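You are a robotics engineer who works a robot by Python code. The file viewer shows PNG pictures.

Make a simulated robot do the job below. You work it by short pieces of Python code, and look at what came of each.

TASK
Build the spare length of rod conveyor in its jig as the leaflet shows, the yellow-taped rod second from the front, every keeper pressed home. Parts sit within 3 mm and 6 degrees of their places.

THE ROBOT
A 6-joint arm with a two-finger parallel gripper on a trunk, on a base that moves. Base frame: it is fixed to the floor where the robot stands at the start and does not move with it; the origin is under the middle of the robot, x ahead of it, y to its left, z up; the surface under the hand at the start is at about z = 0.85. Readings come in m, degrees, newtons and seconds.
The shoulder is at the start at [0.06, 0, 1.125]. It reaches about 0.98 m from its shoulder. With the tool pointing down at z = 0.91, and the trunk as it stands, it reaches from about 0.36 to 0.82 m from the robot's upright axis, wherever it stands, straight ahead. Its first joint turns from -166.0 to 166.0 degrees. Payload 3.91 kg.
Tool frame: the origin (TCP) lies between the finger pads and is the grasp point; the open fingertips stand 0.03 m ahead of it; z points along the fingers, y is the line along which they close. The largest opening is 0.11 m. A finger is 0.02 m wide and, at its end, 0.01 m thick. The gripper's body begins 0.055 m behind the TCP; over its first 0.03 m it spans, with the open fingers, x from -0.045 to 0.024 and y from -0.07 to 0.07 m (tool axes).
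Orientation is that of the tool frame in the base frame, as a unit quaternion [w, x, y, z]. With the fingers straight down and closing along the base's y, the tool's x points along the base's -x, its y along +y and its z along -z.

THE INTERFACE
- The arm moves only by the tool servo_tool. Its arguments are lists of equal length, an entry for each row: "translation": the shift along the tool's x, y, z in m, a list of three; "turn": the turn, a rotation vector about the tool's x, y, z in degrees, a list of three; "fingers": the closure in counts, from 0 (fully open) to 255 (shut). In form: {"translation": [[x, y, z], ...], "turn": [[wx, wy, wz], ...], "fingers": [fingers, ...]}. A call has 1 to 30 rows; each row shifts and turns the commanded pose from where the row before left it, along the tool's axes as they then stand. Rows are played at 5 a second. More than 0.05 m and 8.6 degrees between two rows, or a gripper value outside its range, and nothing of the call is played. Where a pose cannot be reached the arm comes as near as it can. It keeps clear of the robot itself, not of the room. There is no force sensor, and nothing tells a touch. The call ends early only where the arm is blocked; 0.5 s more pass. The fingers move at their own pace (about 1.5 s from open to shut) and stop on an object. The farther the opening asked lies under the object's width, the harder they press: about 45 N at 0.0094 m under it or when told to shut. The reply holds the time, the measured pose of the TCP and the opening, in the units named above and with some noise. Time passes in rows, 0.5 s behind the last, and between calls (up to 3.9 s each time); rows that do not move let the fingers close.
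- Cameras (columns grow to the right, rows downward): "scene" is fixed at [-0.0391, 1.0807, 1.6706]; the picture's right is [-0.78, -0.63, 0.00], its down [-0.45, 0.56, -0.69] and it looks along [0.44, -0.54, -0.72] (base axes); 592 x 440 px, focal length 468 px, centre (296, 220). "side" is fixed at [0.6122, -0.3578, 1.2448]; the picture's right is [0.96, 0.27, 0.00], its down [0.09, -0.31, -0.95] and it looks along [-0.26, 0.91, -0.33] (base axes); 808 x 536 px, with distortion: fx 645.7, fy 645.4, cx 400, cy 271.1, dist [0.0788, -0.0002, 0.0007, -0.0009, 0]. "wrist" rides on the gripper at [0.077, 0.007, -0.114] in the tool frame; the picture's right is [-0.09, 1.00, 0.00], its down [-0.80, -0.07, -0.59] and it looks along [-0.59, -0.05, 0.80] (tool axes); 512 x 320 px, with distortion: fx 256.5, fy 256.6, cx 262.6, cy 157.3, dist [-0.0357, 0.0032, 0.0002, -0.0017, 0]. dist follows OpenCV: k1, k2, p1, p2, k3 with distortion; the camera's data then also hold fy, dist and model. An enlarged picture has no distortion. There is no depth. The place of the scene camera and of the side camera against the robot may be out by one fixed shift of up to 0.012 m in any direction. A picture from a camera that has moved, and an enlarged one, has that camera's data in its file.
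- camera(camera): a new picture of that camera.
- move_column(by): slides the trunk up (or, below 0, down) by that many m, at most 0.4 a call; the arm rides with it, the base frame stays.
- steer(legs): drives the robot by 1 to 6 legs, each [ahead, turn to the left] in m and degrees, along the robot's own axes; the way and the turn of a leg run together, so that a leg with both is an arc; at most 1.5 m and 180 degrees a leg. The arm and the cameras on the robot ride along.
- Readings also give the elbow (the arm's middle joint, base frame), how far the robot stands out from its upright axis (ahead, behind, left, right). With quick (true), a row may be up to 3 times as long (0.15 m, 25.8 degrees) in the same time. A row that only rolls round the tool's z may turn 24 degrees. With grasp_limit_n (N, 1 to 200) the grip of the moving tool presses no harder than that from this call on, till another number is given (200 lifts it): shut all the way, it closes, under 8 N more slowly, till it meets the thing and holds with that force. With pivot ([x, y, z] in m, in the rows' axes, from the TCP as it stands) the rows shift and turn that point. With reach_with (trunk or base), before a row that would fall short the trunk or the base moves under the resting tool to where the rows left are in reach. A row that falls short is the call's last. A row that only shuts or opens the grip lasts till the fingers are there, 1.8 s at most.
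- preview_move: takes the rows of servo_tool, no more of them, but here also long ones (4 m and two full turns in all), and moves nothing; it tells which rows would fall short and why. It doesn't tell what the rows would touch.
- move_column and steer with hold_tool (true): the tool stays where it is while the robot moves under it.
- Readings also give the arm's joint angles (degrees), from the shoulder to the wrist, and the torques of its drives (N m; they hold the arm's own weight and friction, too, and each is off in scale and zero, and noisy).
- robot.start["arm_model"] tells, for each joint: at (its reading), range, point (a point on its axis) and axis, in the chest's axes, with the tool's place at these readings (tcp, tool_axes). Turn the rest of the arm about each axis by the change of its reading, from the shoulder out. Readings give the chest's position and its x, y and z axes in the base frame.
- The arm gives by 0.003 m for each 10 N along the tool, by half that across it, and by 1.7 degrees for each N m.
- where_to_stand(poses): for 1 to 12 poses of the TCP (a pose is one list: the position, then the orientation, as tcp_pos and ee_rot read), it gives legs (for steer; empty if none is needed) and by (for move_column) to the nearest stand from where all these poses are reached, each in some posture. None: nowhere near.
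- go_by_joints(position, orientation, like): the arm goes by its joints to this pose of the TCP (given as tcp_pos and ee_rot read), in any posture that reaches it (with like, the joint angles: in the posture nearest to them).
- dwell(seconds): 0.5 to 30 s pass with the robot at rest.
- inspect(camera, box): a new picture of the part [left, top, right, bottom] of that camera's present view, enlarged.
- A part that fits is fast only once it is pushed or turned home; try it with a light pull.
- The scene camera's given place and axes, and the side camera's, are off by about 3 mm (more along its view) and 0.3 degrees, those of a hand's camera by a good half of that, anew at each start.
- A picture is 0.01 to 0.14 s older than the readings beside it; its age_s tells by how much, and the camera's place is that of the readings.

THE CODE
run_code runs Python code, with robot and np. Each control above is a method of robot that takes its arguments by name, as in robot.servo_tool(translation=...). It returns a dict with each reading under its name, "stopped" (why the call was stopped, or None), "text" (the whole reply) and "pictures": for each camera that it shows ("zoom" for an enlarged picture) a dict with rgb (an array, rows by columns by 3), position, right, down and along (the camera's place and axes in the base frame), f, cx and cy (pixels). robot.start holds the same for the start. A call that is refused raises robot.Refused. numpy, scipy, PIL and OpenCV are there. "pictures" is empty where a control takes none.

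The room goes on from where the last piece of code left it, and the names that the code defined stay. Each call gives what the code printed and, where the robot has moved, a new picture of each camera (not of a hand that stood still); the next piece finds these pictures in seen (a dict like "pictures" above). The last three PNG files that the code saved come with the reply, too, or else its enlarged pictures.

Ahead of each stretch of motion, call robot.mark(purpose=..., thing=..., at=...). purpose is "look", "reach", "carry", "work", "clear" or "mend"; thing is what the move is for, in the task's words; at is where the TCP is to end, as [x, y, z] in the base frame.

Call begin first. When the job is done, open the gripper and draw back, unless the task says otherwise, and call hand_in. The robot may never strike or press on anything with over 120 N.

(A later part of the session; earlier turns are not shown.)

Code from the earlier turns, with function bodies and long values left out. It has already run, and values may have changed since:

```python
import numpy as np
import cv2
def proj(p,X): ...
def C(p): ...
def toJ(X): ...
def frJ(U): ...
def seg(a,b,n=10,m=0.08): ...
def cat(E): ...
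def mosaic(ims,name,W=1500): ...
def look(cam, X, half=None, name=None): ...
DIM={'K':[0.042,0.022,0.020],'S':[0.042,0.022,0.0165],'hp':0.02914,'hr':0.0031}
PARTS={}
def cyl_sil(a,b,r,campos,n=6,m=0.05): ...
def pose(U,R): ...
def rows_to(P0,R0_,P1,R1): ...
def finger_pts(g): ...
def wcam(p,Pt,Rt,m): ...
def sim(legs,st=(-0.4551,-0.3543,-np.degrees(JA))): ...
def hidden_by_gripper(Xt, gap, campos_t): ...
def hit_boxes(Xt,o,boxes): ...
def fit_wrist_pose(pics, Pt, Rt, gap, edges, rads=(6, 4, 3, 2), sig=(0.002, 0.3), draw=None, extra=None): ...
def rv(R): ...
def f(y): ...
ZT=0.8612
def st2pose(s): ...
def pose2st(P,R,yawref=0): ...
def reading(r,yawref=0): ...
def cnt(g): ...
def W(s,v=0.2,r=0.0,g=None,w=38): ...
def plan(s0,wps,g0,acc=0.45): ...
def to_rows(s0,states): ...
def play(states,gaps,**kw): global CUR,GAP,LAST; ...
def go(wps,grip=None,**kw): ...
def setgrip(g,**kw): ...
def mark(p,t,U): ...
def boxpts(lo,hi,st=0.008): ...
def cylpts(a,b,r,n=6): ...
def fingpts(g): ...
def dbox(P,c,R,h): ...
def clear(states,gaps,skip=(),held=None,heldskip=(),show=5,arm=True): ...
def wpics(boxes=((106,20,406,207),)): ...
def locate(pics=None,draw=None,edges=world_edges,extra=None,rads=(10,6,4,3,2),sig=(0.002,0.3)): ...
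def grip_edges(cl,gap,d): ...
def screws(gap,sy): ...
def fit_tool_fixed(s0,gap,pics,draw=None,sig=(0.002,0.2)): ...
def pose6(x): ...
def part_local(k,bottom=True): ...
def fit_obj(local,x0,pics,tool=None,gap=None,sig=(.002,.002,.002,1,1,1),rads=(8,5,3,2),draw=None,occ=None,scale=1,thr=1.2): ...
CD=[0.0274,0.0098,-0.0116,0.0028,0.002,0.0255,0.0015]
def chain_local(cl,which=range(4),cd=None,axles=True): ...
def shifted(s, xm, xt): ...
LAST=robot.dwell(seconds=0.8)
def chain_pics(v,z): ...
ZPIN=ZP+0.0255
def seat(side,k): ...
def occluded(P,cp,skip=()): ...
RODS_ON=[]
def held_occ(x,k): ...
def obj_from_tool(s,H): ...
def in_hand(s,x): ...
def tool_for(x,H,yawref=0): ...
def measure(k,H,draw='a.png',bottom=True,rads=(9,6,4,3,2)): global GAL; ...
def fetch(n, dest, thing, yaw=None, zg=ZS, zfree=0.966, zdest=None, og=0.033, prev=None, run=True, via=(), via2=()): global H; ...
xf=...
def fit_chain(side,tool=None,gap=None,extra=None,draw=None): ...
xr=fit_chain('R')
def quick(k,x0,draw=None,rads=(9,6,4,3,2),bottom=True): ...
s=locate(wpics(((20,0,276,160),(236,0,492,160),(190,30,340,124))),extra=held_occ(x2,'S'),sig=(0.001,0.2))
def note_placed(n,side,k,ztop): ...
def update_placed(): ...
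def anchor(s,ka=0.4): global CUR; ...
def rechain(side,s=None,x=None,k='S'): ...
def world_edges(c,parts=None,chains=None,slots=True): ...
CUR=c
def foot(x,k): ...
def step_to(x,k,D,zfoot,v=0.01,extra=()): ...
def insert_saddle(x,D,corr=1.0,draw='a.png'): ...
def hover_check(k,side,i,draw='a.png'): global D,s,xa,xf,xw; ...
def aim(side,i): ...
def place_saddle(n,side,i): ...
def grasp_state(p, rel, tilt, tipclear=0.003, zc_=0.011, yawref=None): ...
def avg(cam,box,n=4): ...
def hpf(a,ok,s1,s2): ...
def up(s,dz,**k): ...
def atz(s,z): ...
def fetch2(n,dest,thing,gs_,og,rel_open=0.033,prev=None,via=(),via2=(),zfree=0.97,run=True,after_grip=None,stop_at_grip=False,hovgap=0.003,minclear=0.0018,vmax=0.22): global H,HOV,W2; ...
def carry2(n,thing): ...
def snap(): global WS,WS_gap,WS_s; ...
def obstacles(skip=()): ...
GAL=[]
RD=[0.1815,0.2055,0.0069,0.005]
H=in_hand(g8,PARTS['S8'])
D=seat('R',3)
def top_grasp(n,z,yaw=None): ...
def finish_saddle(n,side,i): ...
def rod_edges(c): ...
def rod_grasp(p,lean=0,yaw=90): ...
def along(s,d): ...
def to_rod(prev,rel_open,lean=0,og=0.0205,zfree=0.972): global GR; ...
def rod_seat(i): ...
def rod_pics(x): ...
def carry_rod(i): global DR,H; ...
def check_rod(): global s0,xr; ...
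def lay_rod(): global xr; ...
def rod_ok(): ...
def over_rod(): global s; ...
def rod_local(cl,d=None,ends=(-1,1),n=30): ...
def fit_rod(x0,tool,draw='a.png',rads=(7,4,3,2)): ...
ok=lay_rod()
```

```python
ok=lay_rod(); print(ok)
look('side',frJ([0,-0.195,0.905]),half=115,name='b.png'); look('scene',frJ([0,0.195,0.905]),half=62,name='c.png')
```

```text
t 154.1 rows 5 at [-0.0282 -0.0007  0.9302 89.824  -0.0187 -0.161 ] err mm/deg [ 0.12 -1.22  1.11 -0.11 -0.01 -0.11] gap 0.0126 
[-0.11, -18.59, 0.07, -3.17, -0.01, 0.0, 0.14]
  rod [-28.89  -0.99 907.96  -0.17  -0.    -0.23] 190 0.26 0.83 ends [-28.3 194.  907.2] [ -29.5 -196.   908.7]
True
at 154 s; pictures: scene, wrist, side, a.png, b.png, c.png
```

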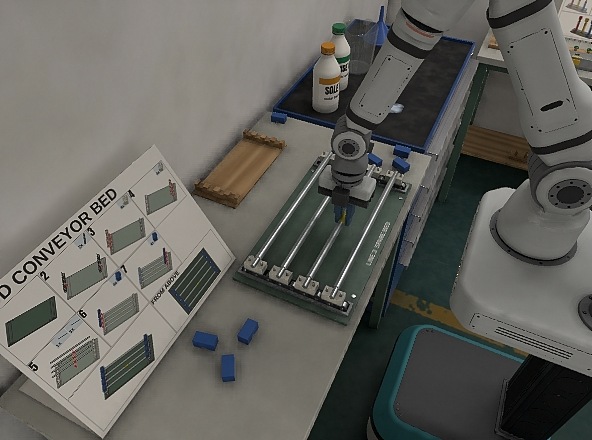

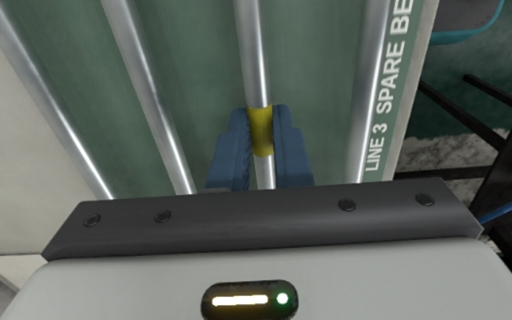

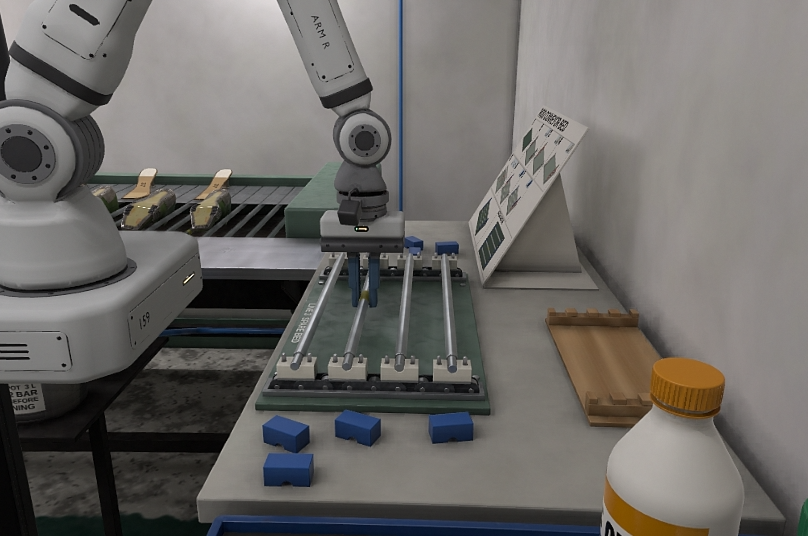

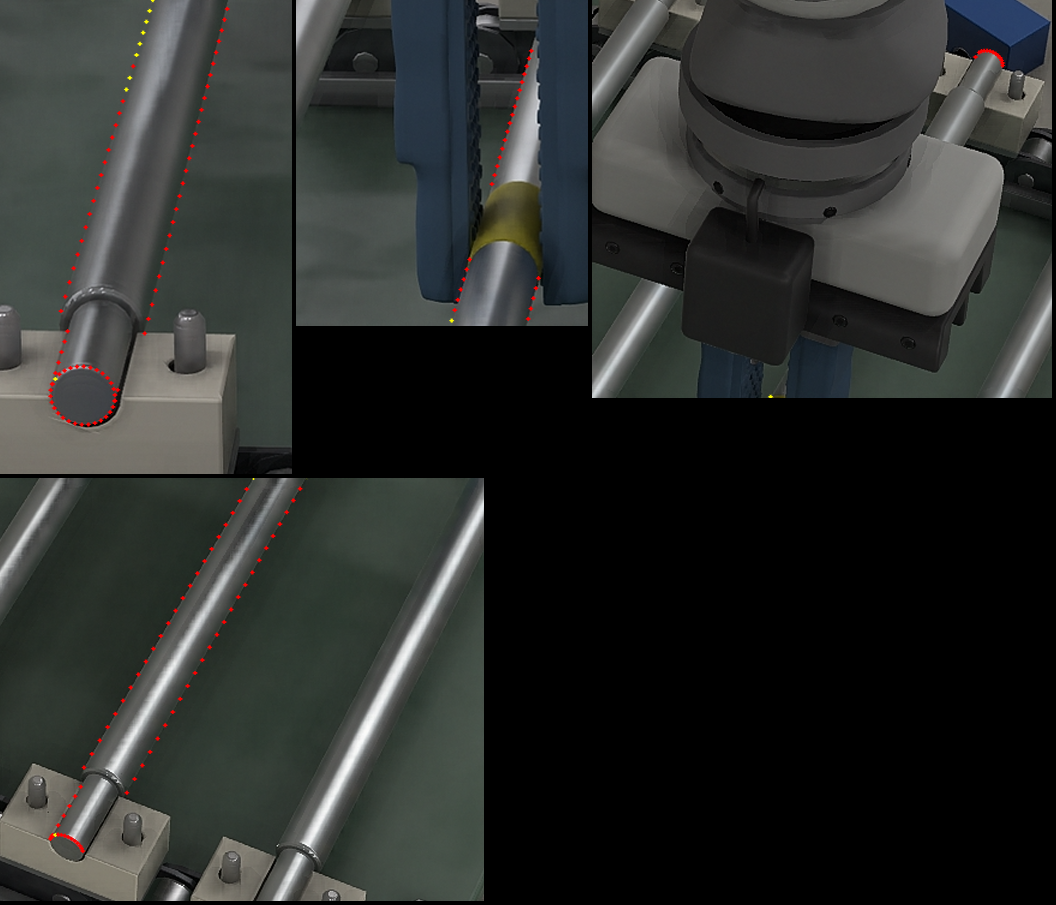

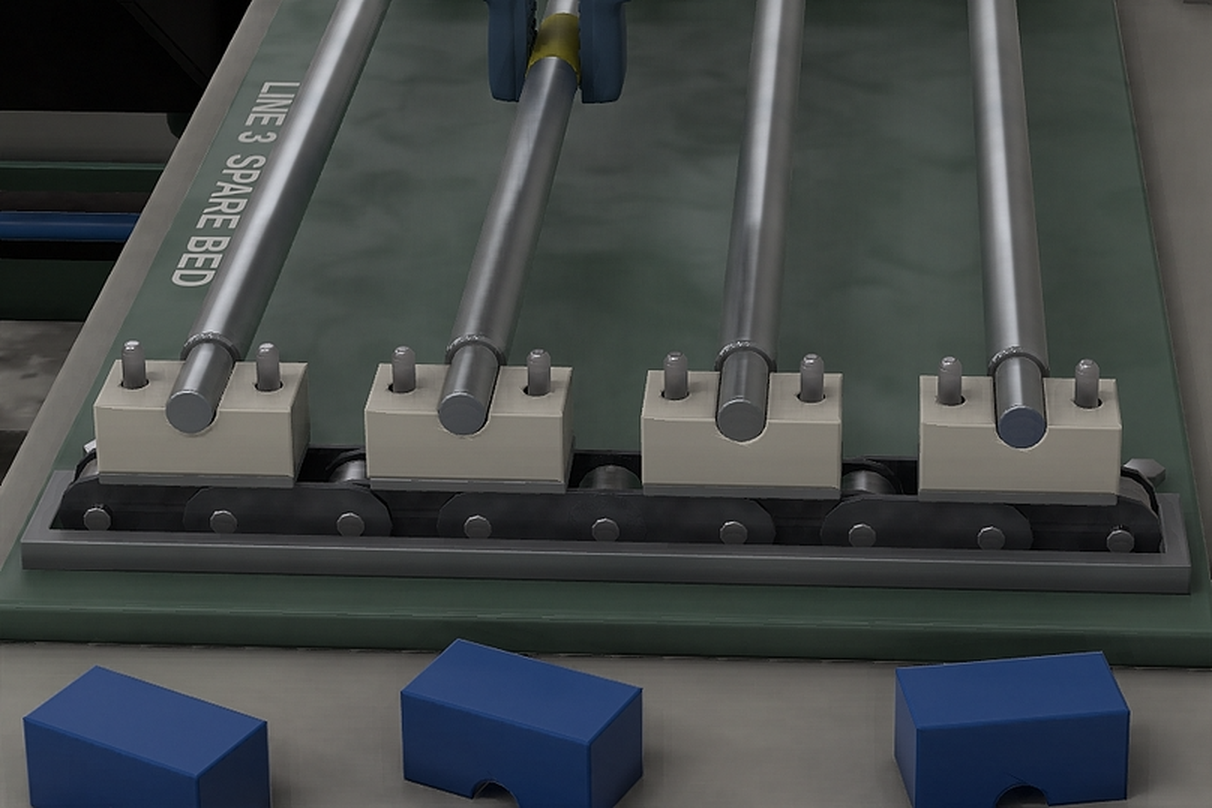

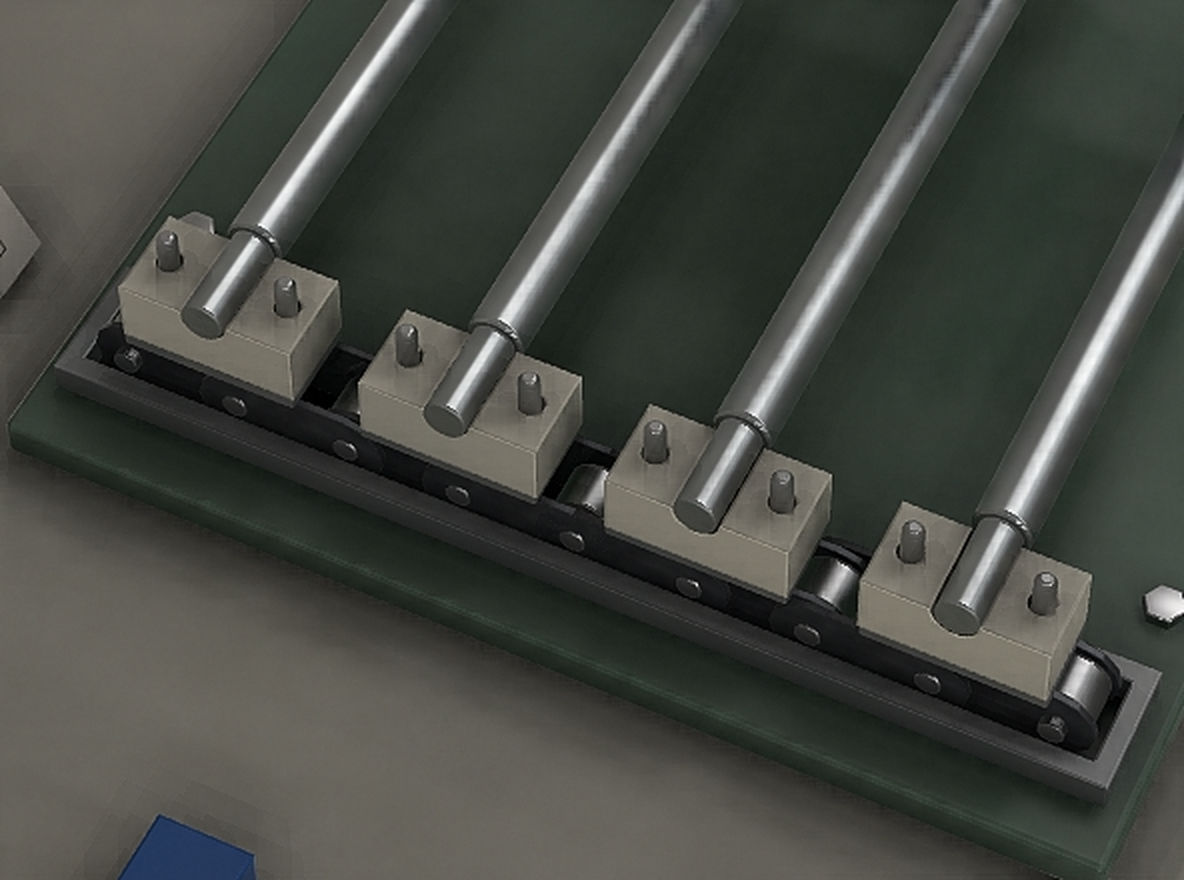

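```python
RODS_ON.append(np.r_[-0.0289,-0.0006,0.9077])
def chain_local(cl,which=range(4),cd=None,axles=True):
    pitch,hp,L,W_,r=DIM['C']; ap,ay,az,ar,th,ph,pr=CD; E=[]; sy=np.sign(cl[1])
    for k in which:
        u=(k-1.5)*pitch
        if abs(cl[1])>0.03: E.append(seg((u-L/2,sy*W_/2,-th),(u+L/2,sy*W_/2,-th),8))
        for s_ in(-1,1): E+=cyl_sil((u+s_*hp/2,0,0.0175),(u+s_*hp/2,0,0.023),r,cl,5,0)
    if abs(cl[1])>0.1 and axles:
        t=np.linspace(-0.4,np.pi+0.4,9)
        for k in range(-4,5): E.append((np.array([k*ap,sy*ay,az])+ar*np.stack([np.cos(t),0*t,np.sin(t)],1),np.stack([-np.sin(t),0*t,np.cos(t)],1)))
    return cat(E)
ZK=ZT+0.0095+0.03; ZKH=0.9083+0.020
def hover_keeper(side,i,draw='a.png'):
    global D,xf,H,s
    s0=reading(LAST,CUR[3]); x0=obj_from_tool(s0,H); gap=LAST['finger_gap']; rechain(side,s0,x0,'K'); D=seat(side,i)
    X=frJ(x0[:3])-[0,0,0.012]; pf=[look('side',X),look('scene',X)]; oc=lambda P,cp: occluded(P,cp); loc=part_local('K'); best=None
    for d in((0,0,0),(.0012,0,0),(-.0012,0,0),(0,.0012,0),(0,-.0012,0),(0,0,.001),(0,0,-.001)):
        x,inf=fit_obj(loc,x0+np.r_[d,0,0,0],pf,s0,gap,rads=(7,4,3),occ=oc,sig=(.002,.002,.002,.6,.6,.3)); sc=inf['n']*inf['inl']
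        if best is None or sc>best[0]: best=(sc,x)
    xf,inf=fit_obj(loc,best[1],pf,s0,gap,rads=(3,2),occ=oc,sig=(.002,.002,.002,.6,.6,.3),draw=True,scale=2) if not GAL.clear() else None
    pw=wpics(((180,70,345,173),)); xw,iw=fit_obj(part_local('K',False),xf,pw,s0,gap,rads=(14,9,5,3,2),sig=(.002,.002,.002,.5,.3,.3),draw=True,scale=1); mosaic(GAL,draw)
    H=in_hand(s0,xw); s=s0.copy(); s[:3]+=0.7*(xf[:3]-xw[:3])
    print('  held ',np.round(xf*[1e3,1e3,1e3,1,1,1],2),inf['n'],inf['med'],inf['inl'],' seat',np.round(D*[1e3,1e3,1e3,1],2))
    print('  in hand',np.round(H[0]*1e3,2),iw['n'],iw['inl'],'tool-reading',np.round((xf[:3]-xw[:3])*1e3,2))
    off=foot(xf,'K')-[D[0],D[1],ZPIN]; print('  off mm',np.round(off*1000,2)); anchor(s,0.3)
    return inf['inl']>0.7 and inf['n']>45 and np.linalg.norm(off[:2])<0.004
if fetch2('K6',seat('L',0),'keeper',top_grasp('K6',ZK,PARTS['K6'][3]+180),0.033,rel_open=0.033,prev=None,zfree=0.975,run=False) is False:
    print(top_grasp('K6',ZK,PARTS['K6'][3]+180))
```

```text
rows 14 clearance mm: fing-K6 5.5@12, fing-on3 8.9@0, fing-table 9.5@13, fing-on1 23.9@0, fing-on0 25.5@0, fing-pinL1+1 28.3@6, fing-pinL2-1 29.0@6
   joints min [-42.  21.   0.  92.  -0.  23. -79.] max [-11.  48.   0. 132.   0.  46. -48.]
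rows 18 clearance mm: held-pinL0-1 2.9@17, held-pinL0+1 2.9@17, held-on0 5.4@17, held-S1 12.5@17, fing-on0 14.6@17, fing-pinL0+1 14.7@17, fing-pinL0-1 14.7@17
   joints min [ -42.   24.    0.   91.   -0.   28. -140.] max [-40.  47.   0. 126.   0.  47. -48.]
[ 0.0346  0.3221  0.9007 90.471   0.      0.    ]
at 154 s; pictures: none, as the robot has not moved
```

```python
PARTS['K6'][3]+=180
mark('clear','rod',atz(CUR,0.975))
if fetch2('K6',seat('L',0),'keeper',top_grasp('K6',ZK),0.033,rel_open=0.033,prev='rod',zfree=0.975):
    print(hover_keeper('L',0)); print(LAST['joint torques'])
```

```text
rows 14 clearance mm: fing-K6 5.5@12, fing-on3 8.9@0, fing-table 9.5@13, fing-on1 23.9@0, fing-on0 25.5@0, fing-pinL1+1 28.3@6, fing-pinL2-1 29.0@6
   joints min [-42.  21.   0.  92.  -0.  23. -79.] max [-11.  48.   0. 132.   0.  46. -48.]
rows 18 clearance mm: held-pinL0-1 2.9@17, held-pinL0+1 2.9@17, held-on0 5.4@17, held-S1 12.5@17, fing-on0 14.6@17, fing-pinL0+1 14.7@17, fing-pinL0-1 14.7@17
   joints min [-42.  24.   0.  91.  -0.  28. -48.] max [-40.  47.   0. 126.   0.  47.  40.]
t 154.9 rows 1 at [-0.028  -0.0007  0.93   89.824  -0.0187 -0.161 ] err mm/deg [ 0.31 -1.27  0.91 -0.11 -0.01 -0.11] gap 0.0335 
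t 158.8 rows 15 at [ 0.0337  0.3222  0.9009 90.3068  0.2505  0.0534] err mm/deg [-0.97  0.07  0.2  -0.16  0.25  0.05] gap 0.0211 
t 162.9 rows 18 at [-0.0869  0.193   0.9604  0.123  -0.2278  0.0259] err mm/deg [ 0.18 -1.52  0.64  0.15 -0.23  0.03] gap 0.0211 
chain L [  0.35 194.32 892.09  -0.04  -0.1    0.06] 422 0.2 0.97
  held  [-87.89 193.22 941.23   0.22  -0.37  -0.31] 63 0.31 0.79  seat [-87.1  194.39 892.    -0.04]
  in hand [ 0.34 -0.01 19.57] 25 0.92 tool-reading [-0.54  0.26  0.39]
  off mm [-0.92 -1.28  3.73]
True
[-0.51, -17.9, 0.1, -3.4, 0.06, -0.04, 0.07]
at 163 s; pictures: scene, wrist, side, a.png
```

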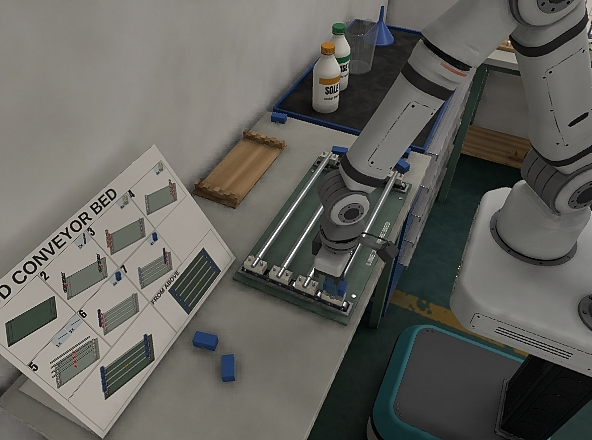

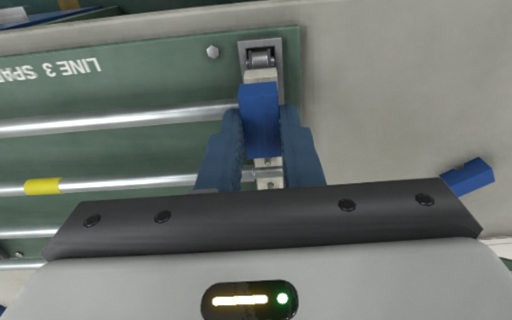

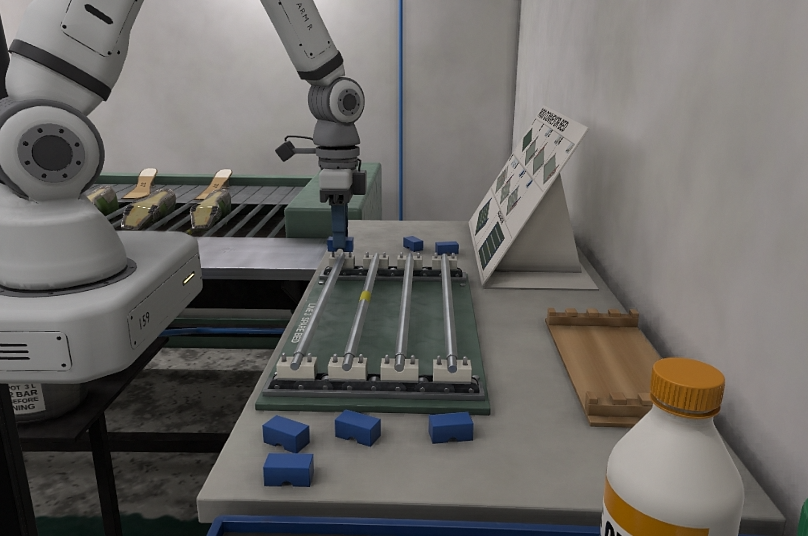

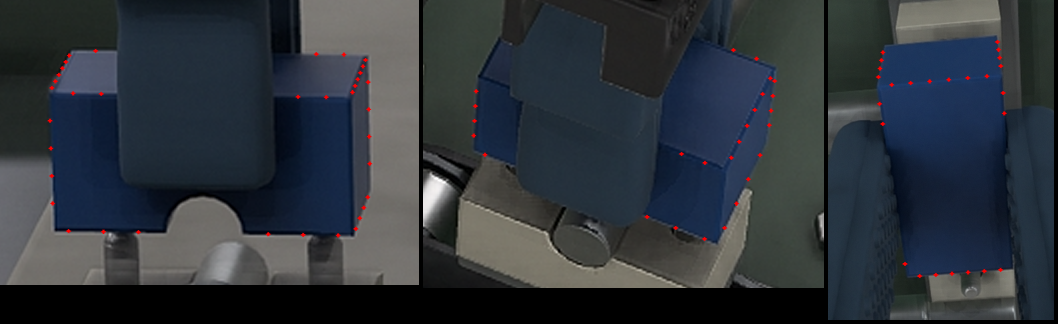

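```python
def force(base):
    r=np.hypot(CUR[0]+0.4036,CUR[1]+0.0725); return (LAST['joint torques'][1]-base[1])/r
def align_keeper(side,i):
    x=xf; A=aim(side,i)
    for it in range(2):
        if np.linalg.norm(foot(x,'K')[:2]-A[:2])<0.0010 and abs(x[3]-A[3])<1: break
        go([W(step_to(x,'K',A,ZPIN+0.0015),v=0.01)])
        x=quick('K',[A[0],A[1],ZPIN+0.0015+0.020,*x[3:]],rads=(7,5,3,2)); print('  off mm',np.round((foot(x,'K')-[A[0],A[1],ZPIN])*1000,2))
    return x,A
x,A=align_keeper('L',0); TB=LAST['joint torques']; print(TB)
f=foot(x,'K'); t=CUR.copy(); t[:2]+=0.85*(A[:2]-f[:2]); t[2]+=ZPIN-0.0045-f[2]; ZCMD0=t[2]-(ZPIN-0.0045-0.9083)
go([W(t,v=0.012)]); print(LAST['joint torques'],'F',force(TB))
x1=quick('K',[A[0],A[1],ZPIN-0.0045+0.020,*x[3:]],'a.png')
```

```text
t 163.6 rows 2 at [-0.0864  0.1951  0.9588  0.1231 -0.101   0.1268] err mm/deg [ 0.16  0.48  0.35  0.1  -0.03  0.12] gap 0.0211 
  now [-87.79 195.2  939.13   0.24  -0.17  -0.37] 64 0.4 0.83
  off mm [-0.55  0.49  1.64]
[-0.58, -18.05, 0.07, -3.36, 0.1, -0.04, 0.09]
t 164.5 rows 3 at [-0.0868  0.1941  0.9532  0.123  -0.1139  0.0129] err mm/deg [-0.63 -0.05  0.89  0.1  -0.05  0.01] gap 0.0211 
[-0.48, -17.95, 0.2, -3.81, 0.17, -0.04, 0.05] F 0.24117789129565712
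  now [-87.17 194.37 933.27   0.4   -0.33  -0.45] 62 0.51 0.69
at 165 s; pictures: scene, wrist, side, a.png
```

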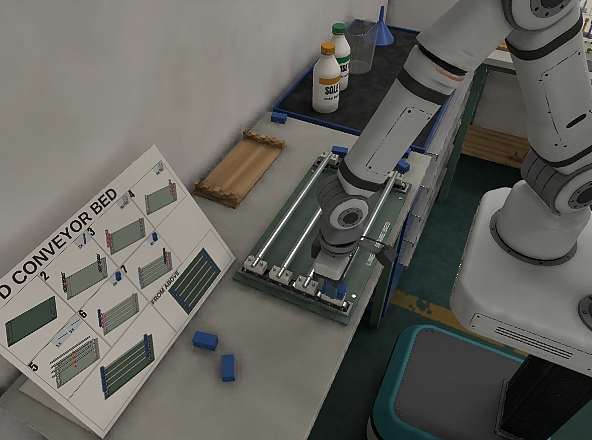

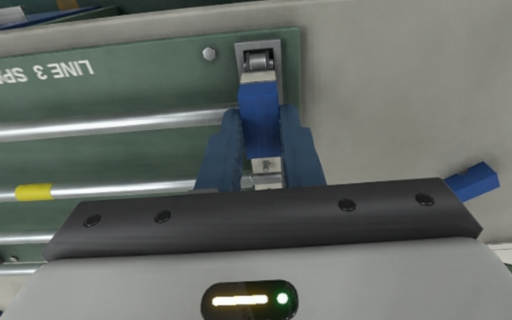

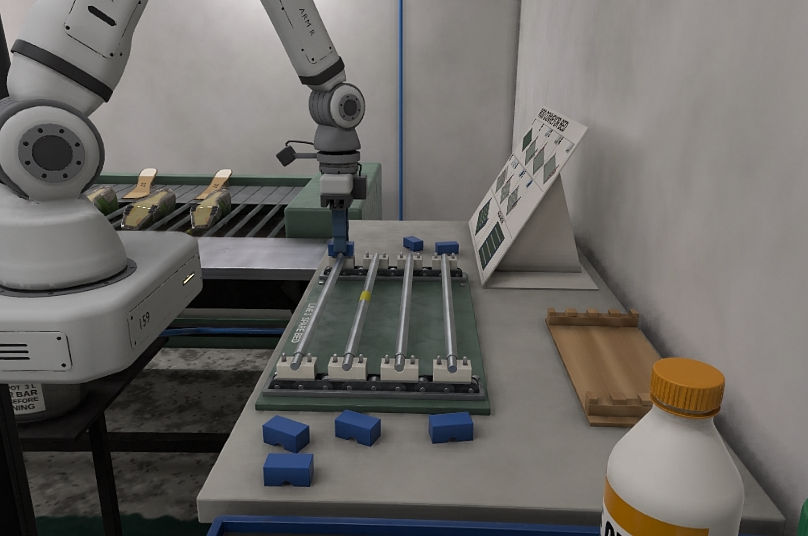

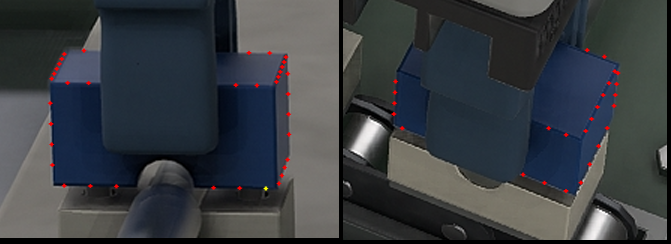

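```python
def press_to(over,v=0.012):
    go([W(atz(CUR,ZCMD0-over),v=v)]); print('  over',over,LAST['joint torques'],'F',round(force(TB),1))
    x=quick('K',[A[0],A[1],ZKH+0.001,A[3],0,0],rads=(9,6,4,3,2))
    look('side',frJ(x[:3]-[0,0,0.015]),name='a.png'); look('scene',frJ(x[:3]-[0,0,0.015]),name='b.png'); return x
x2=press_to(0.004)
```

```text
t 165.7 rows 4 at [-0.0864  0.1939  0.9476  0.123   0.1139 -0.0129] err mm/deg [-0.29 -0.34  3.99  0.1   0.18 -0.02] gap 0.0211 
  over 0.004 [-1.52, -11.68, 0.03, -2.37, 0.28, -0.54, 0.07] F 15.4
  now [-87.03 194.65 928.61   0.13  -0.1   -0.14] 60 0.62 0.7
at 166 s; pictures: scene, wrist, side, a.png, b.png
```

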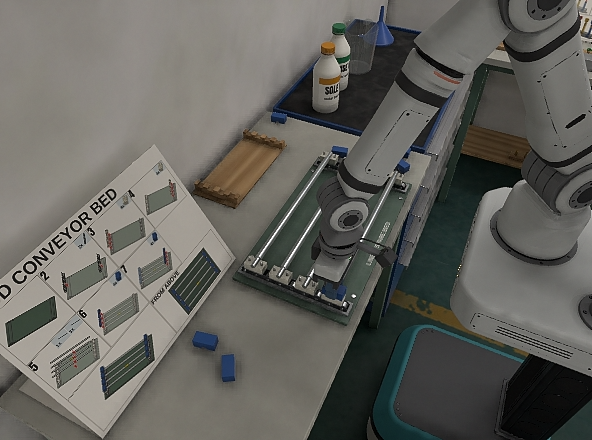

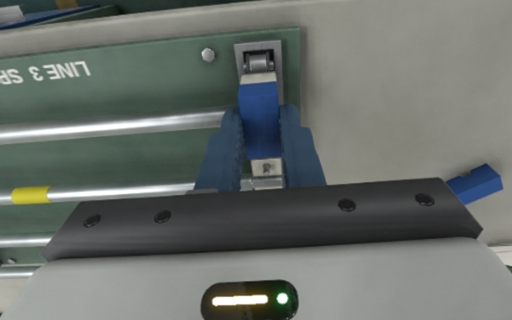

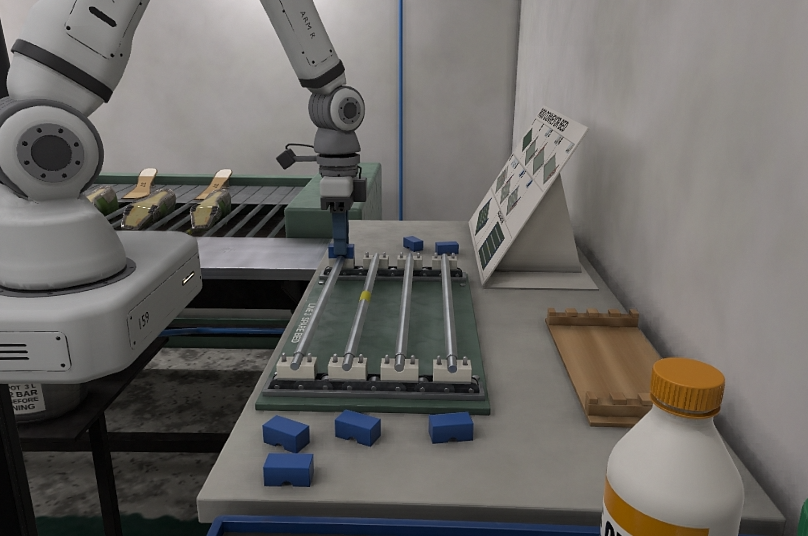

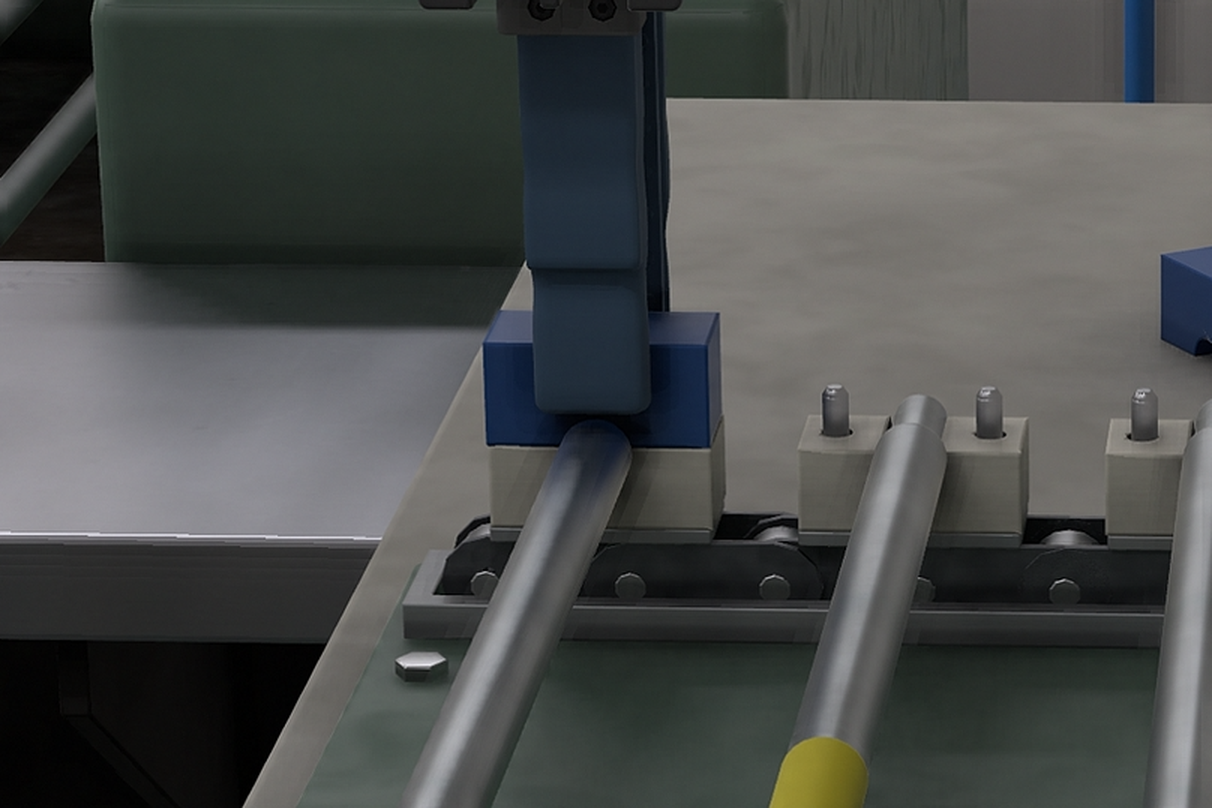

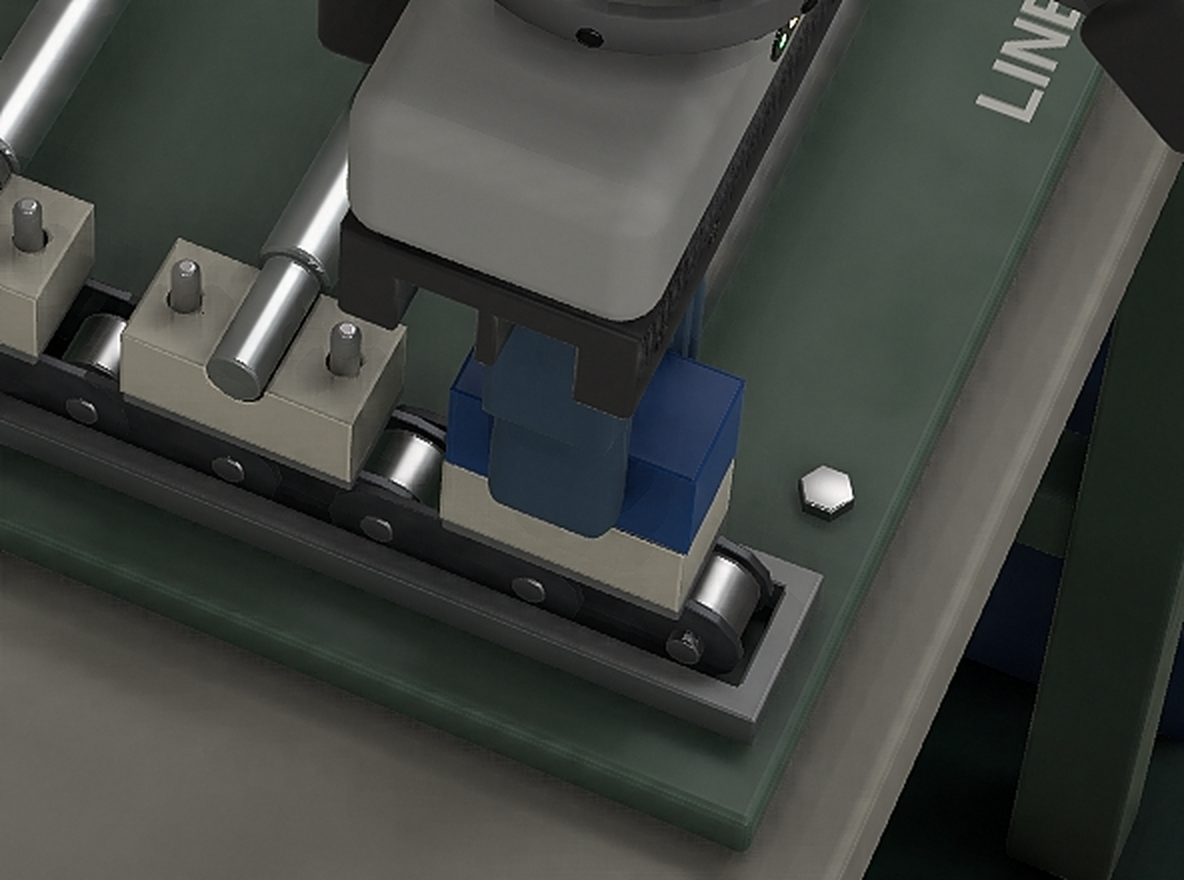

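```python
pre=look('side',frJ(x2[:3]-[0,0,0.015])); prew=wpics(((180,70,345,173),))[0]
x3=press_to(0.0085,v=0.015)
post=look('side',frJ(x2[:3]-[0,0,0.015])); postw=wpics(((180,70,345,173),))[0]
def crop(p,X,h=(110,110),sc=3):
    uv=proj(C(p),X)[0].astype(int); im=p['rgb'][max(uv[1]-h[1],0):uv[1]+h[1],max(uv[0]-h[0],0):uv[0]+h[0]]; return cv2.resize(im,None,fx=sc,fy=sc,interpolation=cv2.INTER_CUBIC)
mosaic([crop(p,frJ(x2[:3]-[0,0,0.015])) for p in(pre,post)]+[prew['rgb'],postw['rgb']],'a.png',1400)
```

```text
t 166.3 rows 2 at [-0.0864  0.1939  0.9476  0.123   0.1139 -0.0129] err mm/deg [-0.29 -0.34  8.49  0.1   0.18 -0.02] gap 0.0211 
  over 0.0085 [-1.52, -7.13, 0.06, -1.1, 0.31, -0.76, 0.08] F 26.3
  now [-87.04 194.64 928.63   0.17  -0.04  -0.17] 60 0.42 0.73
at 166 s; pictures: scene, wrist, side, b.png, a.png
```

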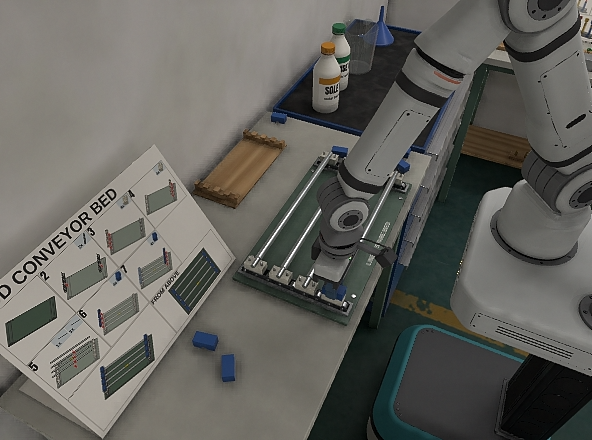

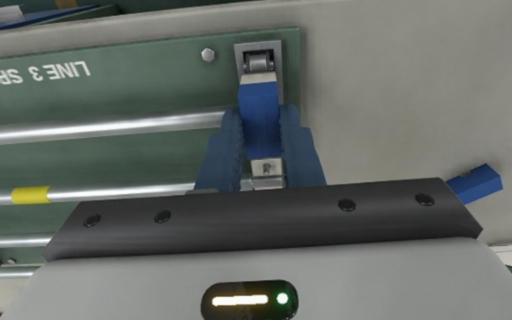

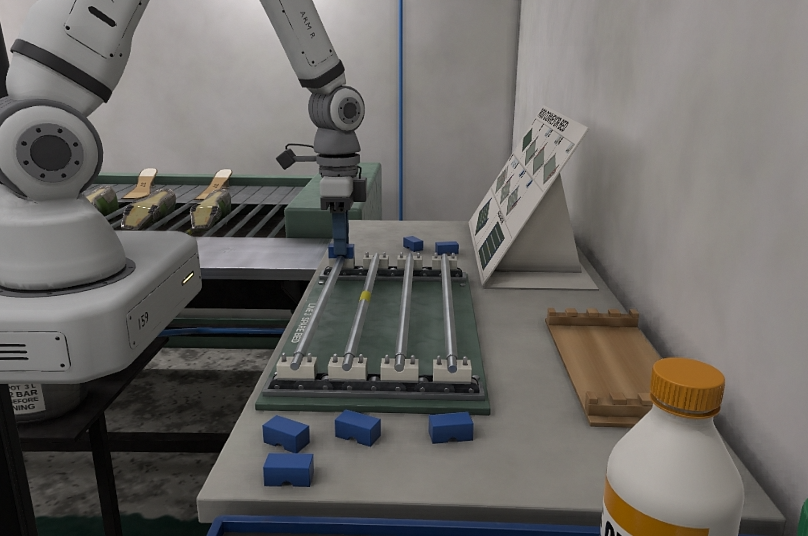

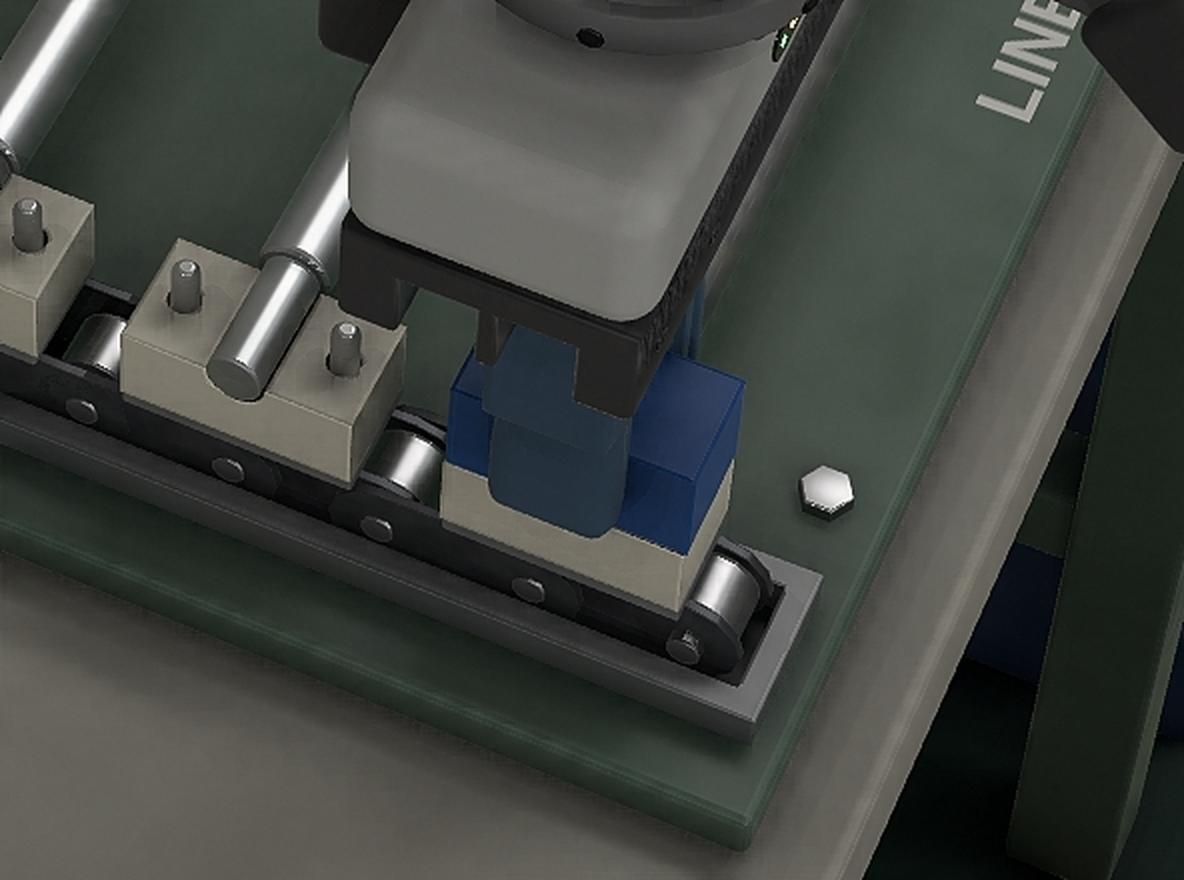

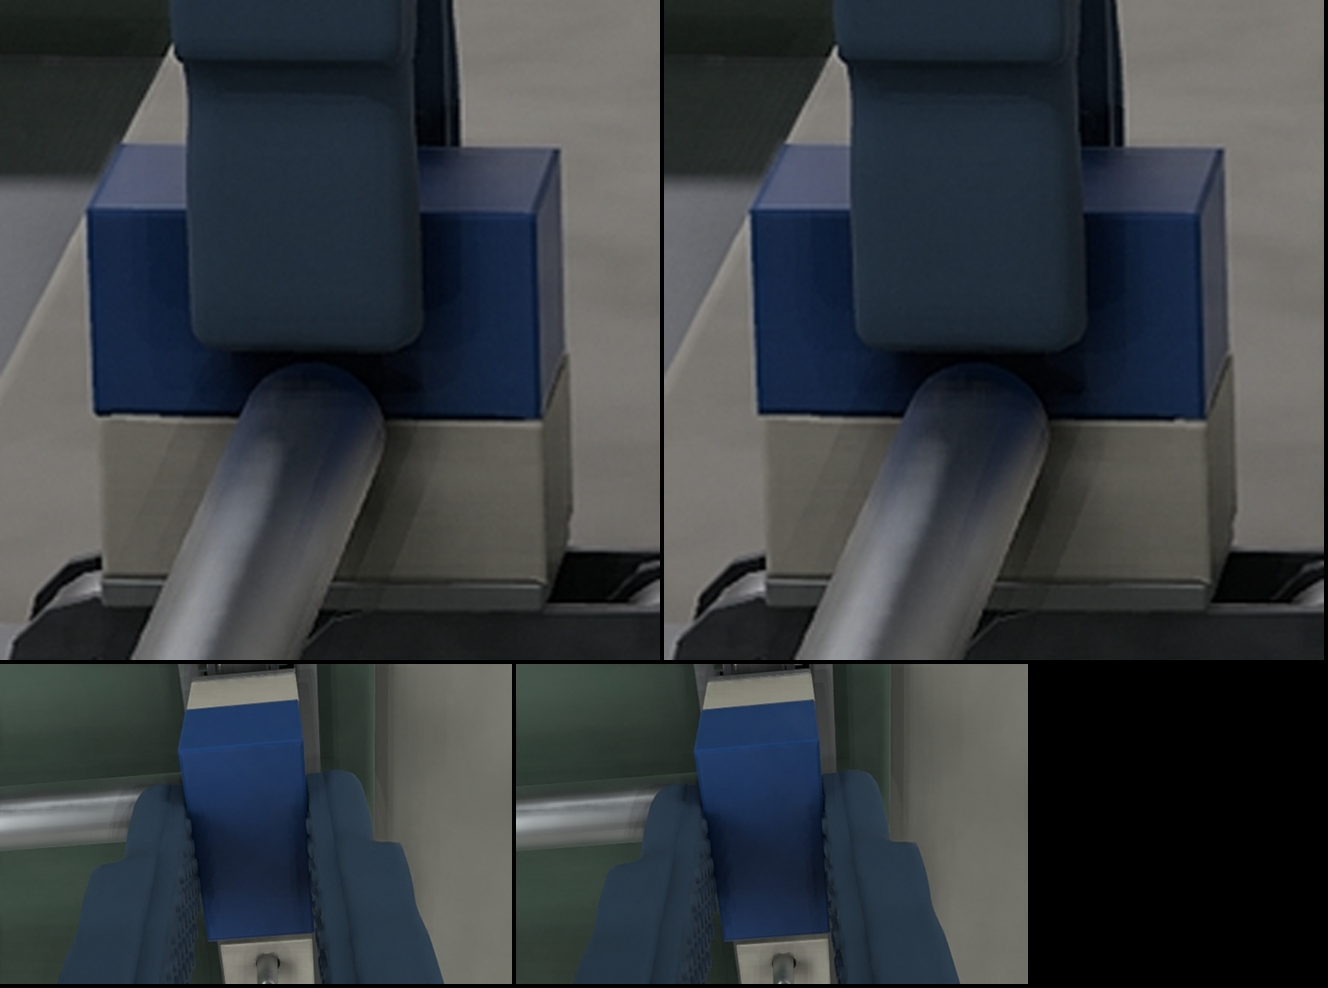

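```python
mark('work','keeper',atz(CUR,ZCMD0+0.0025))
go([W(atz(CUR,ZCMD0+0.0025),v=0.02)]); print(LAST['joint torques'],'F',round(force(TB),1))
x4=quick('K',[A[0],A[1],ZKH+0.001,A[3],0,0])
pull=look('side',frJ(x2[:3]-[0,0,0.015]))
mosaic([crop(p,frJ(x2[:3]-[0,0,0.025]),(110,140)) for p in(post,pull)],'a.png',1400)
```

```text
t 167.1 rows 3 at [-0.0864  0.1939  0.9476  0.1228  0.2407  0.088 ] err mm/deg [-0.29 -0.34 -2.51  0.1   0.31  0.08] gap 0.0211 
[-0.36, -20.44, 0.06, -3.85, 0.13, 0.03, 0.05] F -5.8
  now [-86.98 194.68 928.62   0.19  -0.28  -0.08] 60 0.6 0.7
at 167 s; pictures: scene, wrist, side, a.png
```

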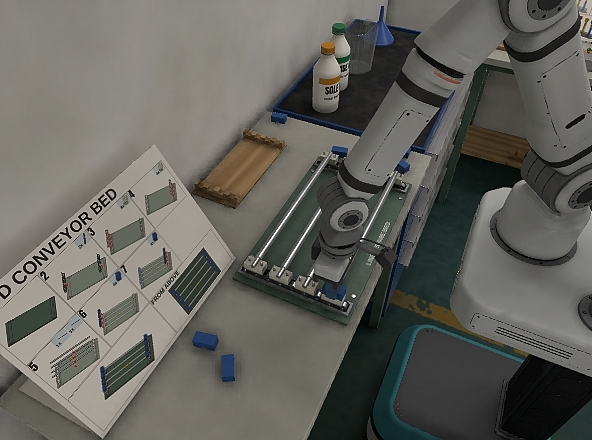

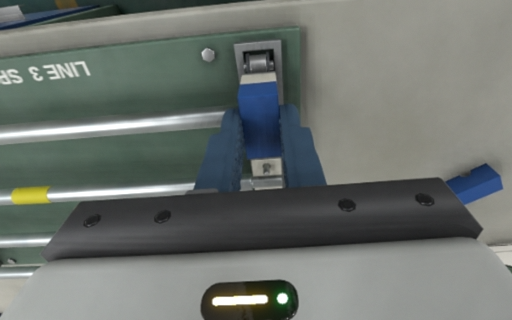

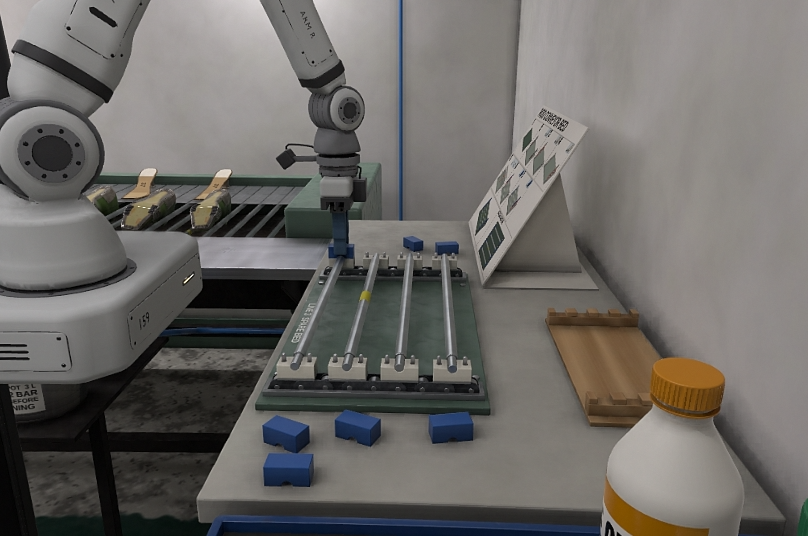

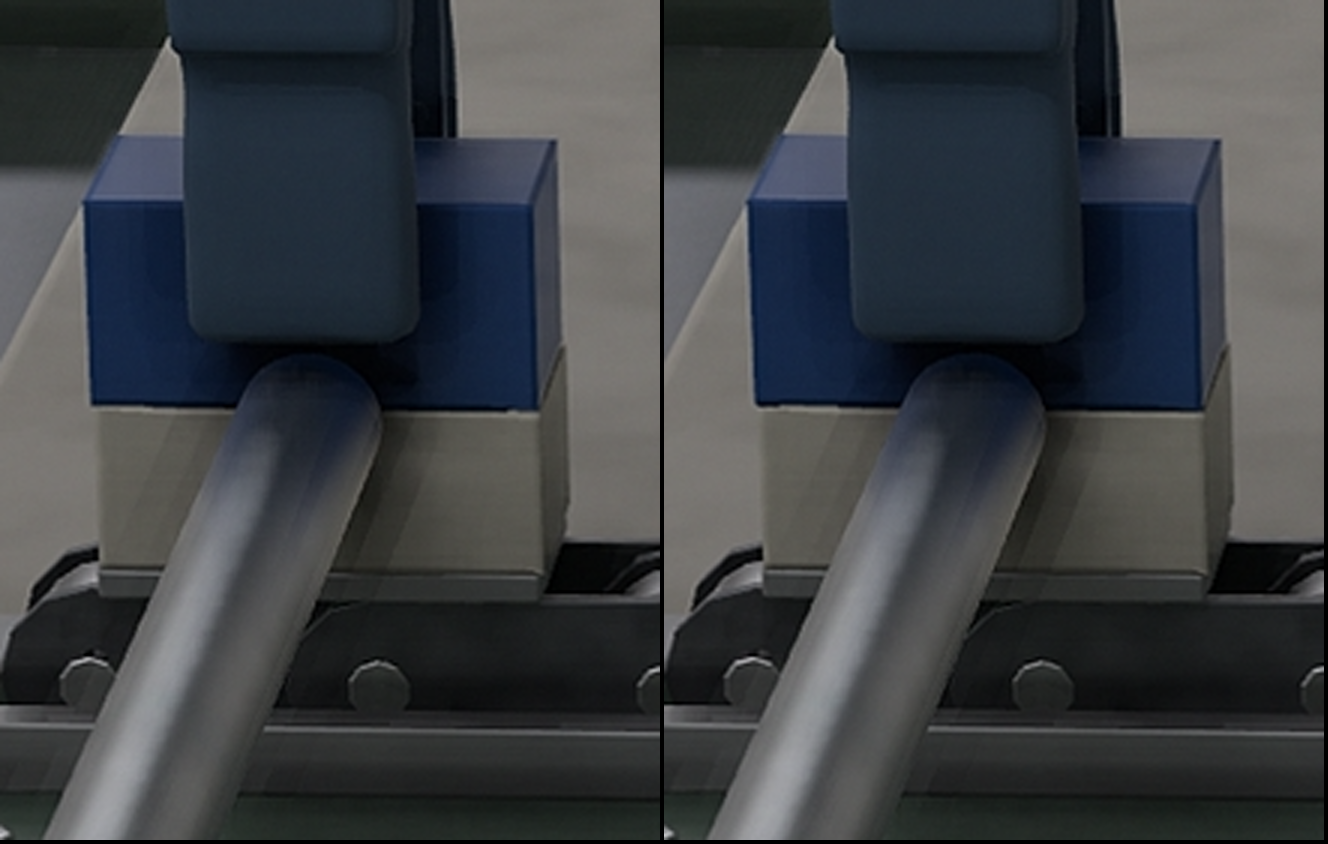

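```python
def fit_keeper(n,side,i):
    global TB,ZCMD0,A
    if not hover_keeper(side,i,draw='a.png'): print('CHECK hover'); return False
    x,A=align_keeper(side,i); TB=LAST['joint torques']
    f=foot(x,'K'); d=0.85*(A[:2]-f[:2]); t=CUR.copy(); t[:2]+=d; t[2]+=ZPIN-0.004-f[2]; ZCMD0=t[2]-(ZPIN-0.004-0.9083)
    wp=[W(t,v=0.012)]
    if np.linalg.norm(d)>0.0005: wp=[W(atz(t,CUR[2]+min(0,ZPIN+0.001-f[2])),v=0.01,r=0.0005)]+wp
    go(wp); F=force(TB); print('  F',round(F,1),LAST['joint torques'])
    x1=quick('K',[A[0],A[1],ZPIN-0.004+0.020,*x[3:]],rads=(7,5,3,2))
    if x1[2]-(ZPIN-0.004+0.020)>0.0018 or F>7: print('NOT ENTERED'); return False
    mark('work','keeper',atz(CUR,ZCMD0))
    go([W(atz(CUR,ZCMD0-0.0085),v=0.018)]); F=force(TB); print('  F',round(F,1),LAST['joint torques'])
    x2=quick('K',[A[0],A[1],ZKH,A[3],0,0],rads=(7,5,3,2))
    if x2[2]>ZKH+0.0009: print('NOT HOME'); return False
    go([W(atz(CUR,ZCMD0+0.0022),v=0.025)]); F=force(TB); print('  F',round(F,1),LAST['joint torques'])
    x3=quick('K',[A[0],A[1],ZKH,A[3],0,0],rads=(7,5,3,2)); X=frJ(x3[:3]-[0,0,0.02])
    mosaic([crop(look('side',X),X,(200,200) if side=='R' else (110,120),1.5 if side=='R' else 2.5),crop(look('scene',X),X,(100,110),2.5)],'b.png')
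    ok=x3[2]<x2[2]+0.0005
    if ok: note_placed(n,side,i,ZKH)
    return ok
note_placed('K6','L',0,ZKH)
if fetch2('K8',seat('L',1),'keeper',top_grasp('K8',ZK),0.033,prev='keeper',zfree=0.98): print(fit_keeper('K8','L',1))
```

```text
rows 14 clearance mm: fing-K8 5.5@12, fing-K6 5.9@0, fing-table 9.5@13, fing-on0 15.7@0, fing-pinL0+1 19.1@0, fing-pinL0-1 19.3@0, fing-S1 23.4@0
   joints min [-48.  23.   0.  79.  -0.  29.  40.] max [-40.  54.   0. 126.   0.  53. 106.]
rows 14 clearance mm: held-pinL1-1 2.9@13, held-pinL1+1 2.9@13, held-on3 5.8@13, held-S2 12.5@13, fing-pinL1+1 14.7@13, fing-pinL1-1 14.7@13, fing-on3 15.1@13
   joints min [-48.  28.   0.  78.  -0.  33.  36.] max [-35.  53.   0. 118.   0.  53. 106.]
t 167.9 rows 1 at [-0.0848  0.1946  0.9496  0.1228  0.2407  0.088 ] err mm/deg [ 1.32  0.41 -0.51  0.1   0.31  0.08] gap 0.0332 
t 171.8 rows 15 at [  0.0303   0.4013   0.9003 -57.9058   0.4798   0.0803] err mm/deg [ 0.72 -0.66 -0.4   0.02  0.48  0.08] gap 0.0212 
t 175.1 rows 14 at [-0.0267  0.1948  0.9599 -0.118   0.2407  0.0874] err mm/deg [ 2.14  0.41  0.1  -0.08  0.24  0.09] gap 0.0212 
chain L [  0.32 194.39 892.1   -0.05  -0.09   0.11] 365 0.19 0.98
  held  [-27.72 195.32 939.71   0.19  -0.4   -0.21] 65 0.17 0.86  seat [-28.83 194.42 892.    -0.05]
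  in hand [-0.49  0.02 19.64] 27 0.96 tool-reading [-1.62  0.52 -0.55]
  off mm [0.97 0.82 2.21]
t 175.6 rows 1 at [-0.029   0.1946  0.9594 -0.118   0.2407  0.0874] err mm/deg [ 0.01  0.08  0.6  -0.05  0.17  0.06] gap 0.0212 
  now [-28.76 194.58 939.4    0.06  -0.37  -0.37] 62 0.17 0.87
  off mm [ 0.14 -0.17  1.9 ]
t 176.4 rows 3 at [-0.029   0.1947  0.9532 -0.118   0.2407  0.0874] err mm/deg [ 0.05  0.05  0.29 -0.05  0.17  0.06] gap 0.0212 
  F 1.9 [-0.17, -19.95, 0.19, -3.81, 0.16, 0.23, 0.05]
  now [-28.89 194.1  932.98   0.1   -0.26  -0.41] 62 0.34 0.94
t 177.4 rows 4 at [-0.0288  0.1946  0.9483  0.0081  0.3809  0.3025] err mm/deg [0.25 0.01 9.09 0.07 0.31 0.28] gap 0.0212 
  F 28.0 [-0.63, -7.96, 0.13, -0.78, 0.16, -0.47, 0.05]
  now [-28.72 194.61 928.51  -0.09  -0.4   -0.04] 63 0.17 0.83
t 178.2 rows 3 at [-0.0288  0.1949  0.9484 -0.1179  0.127   0.1006] err mm/deg [ 0.32  0.3  -1.51 -0.05  0.05  0.07] gap 0.0212 
  F -2.3 [-1.73, -21.89, 0.07, -4.26, 0.16, 0.11, 0.11]
  now [-28.7  194.82 928.61  -0.15  -0.44  -0.21] 63 0.24 0.84
True
at 178 s; pictures: scene, wrist, side, a.png, b.png
```

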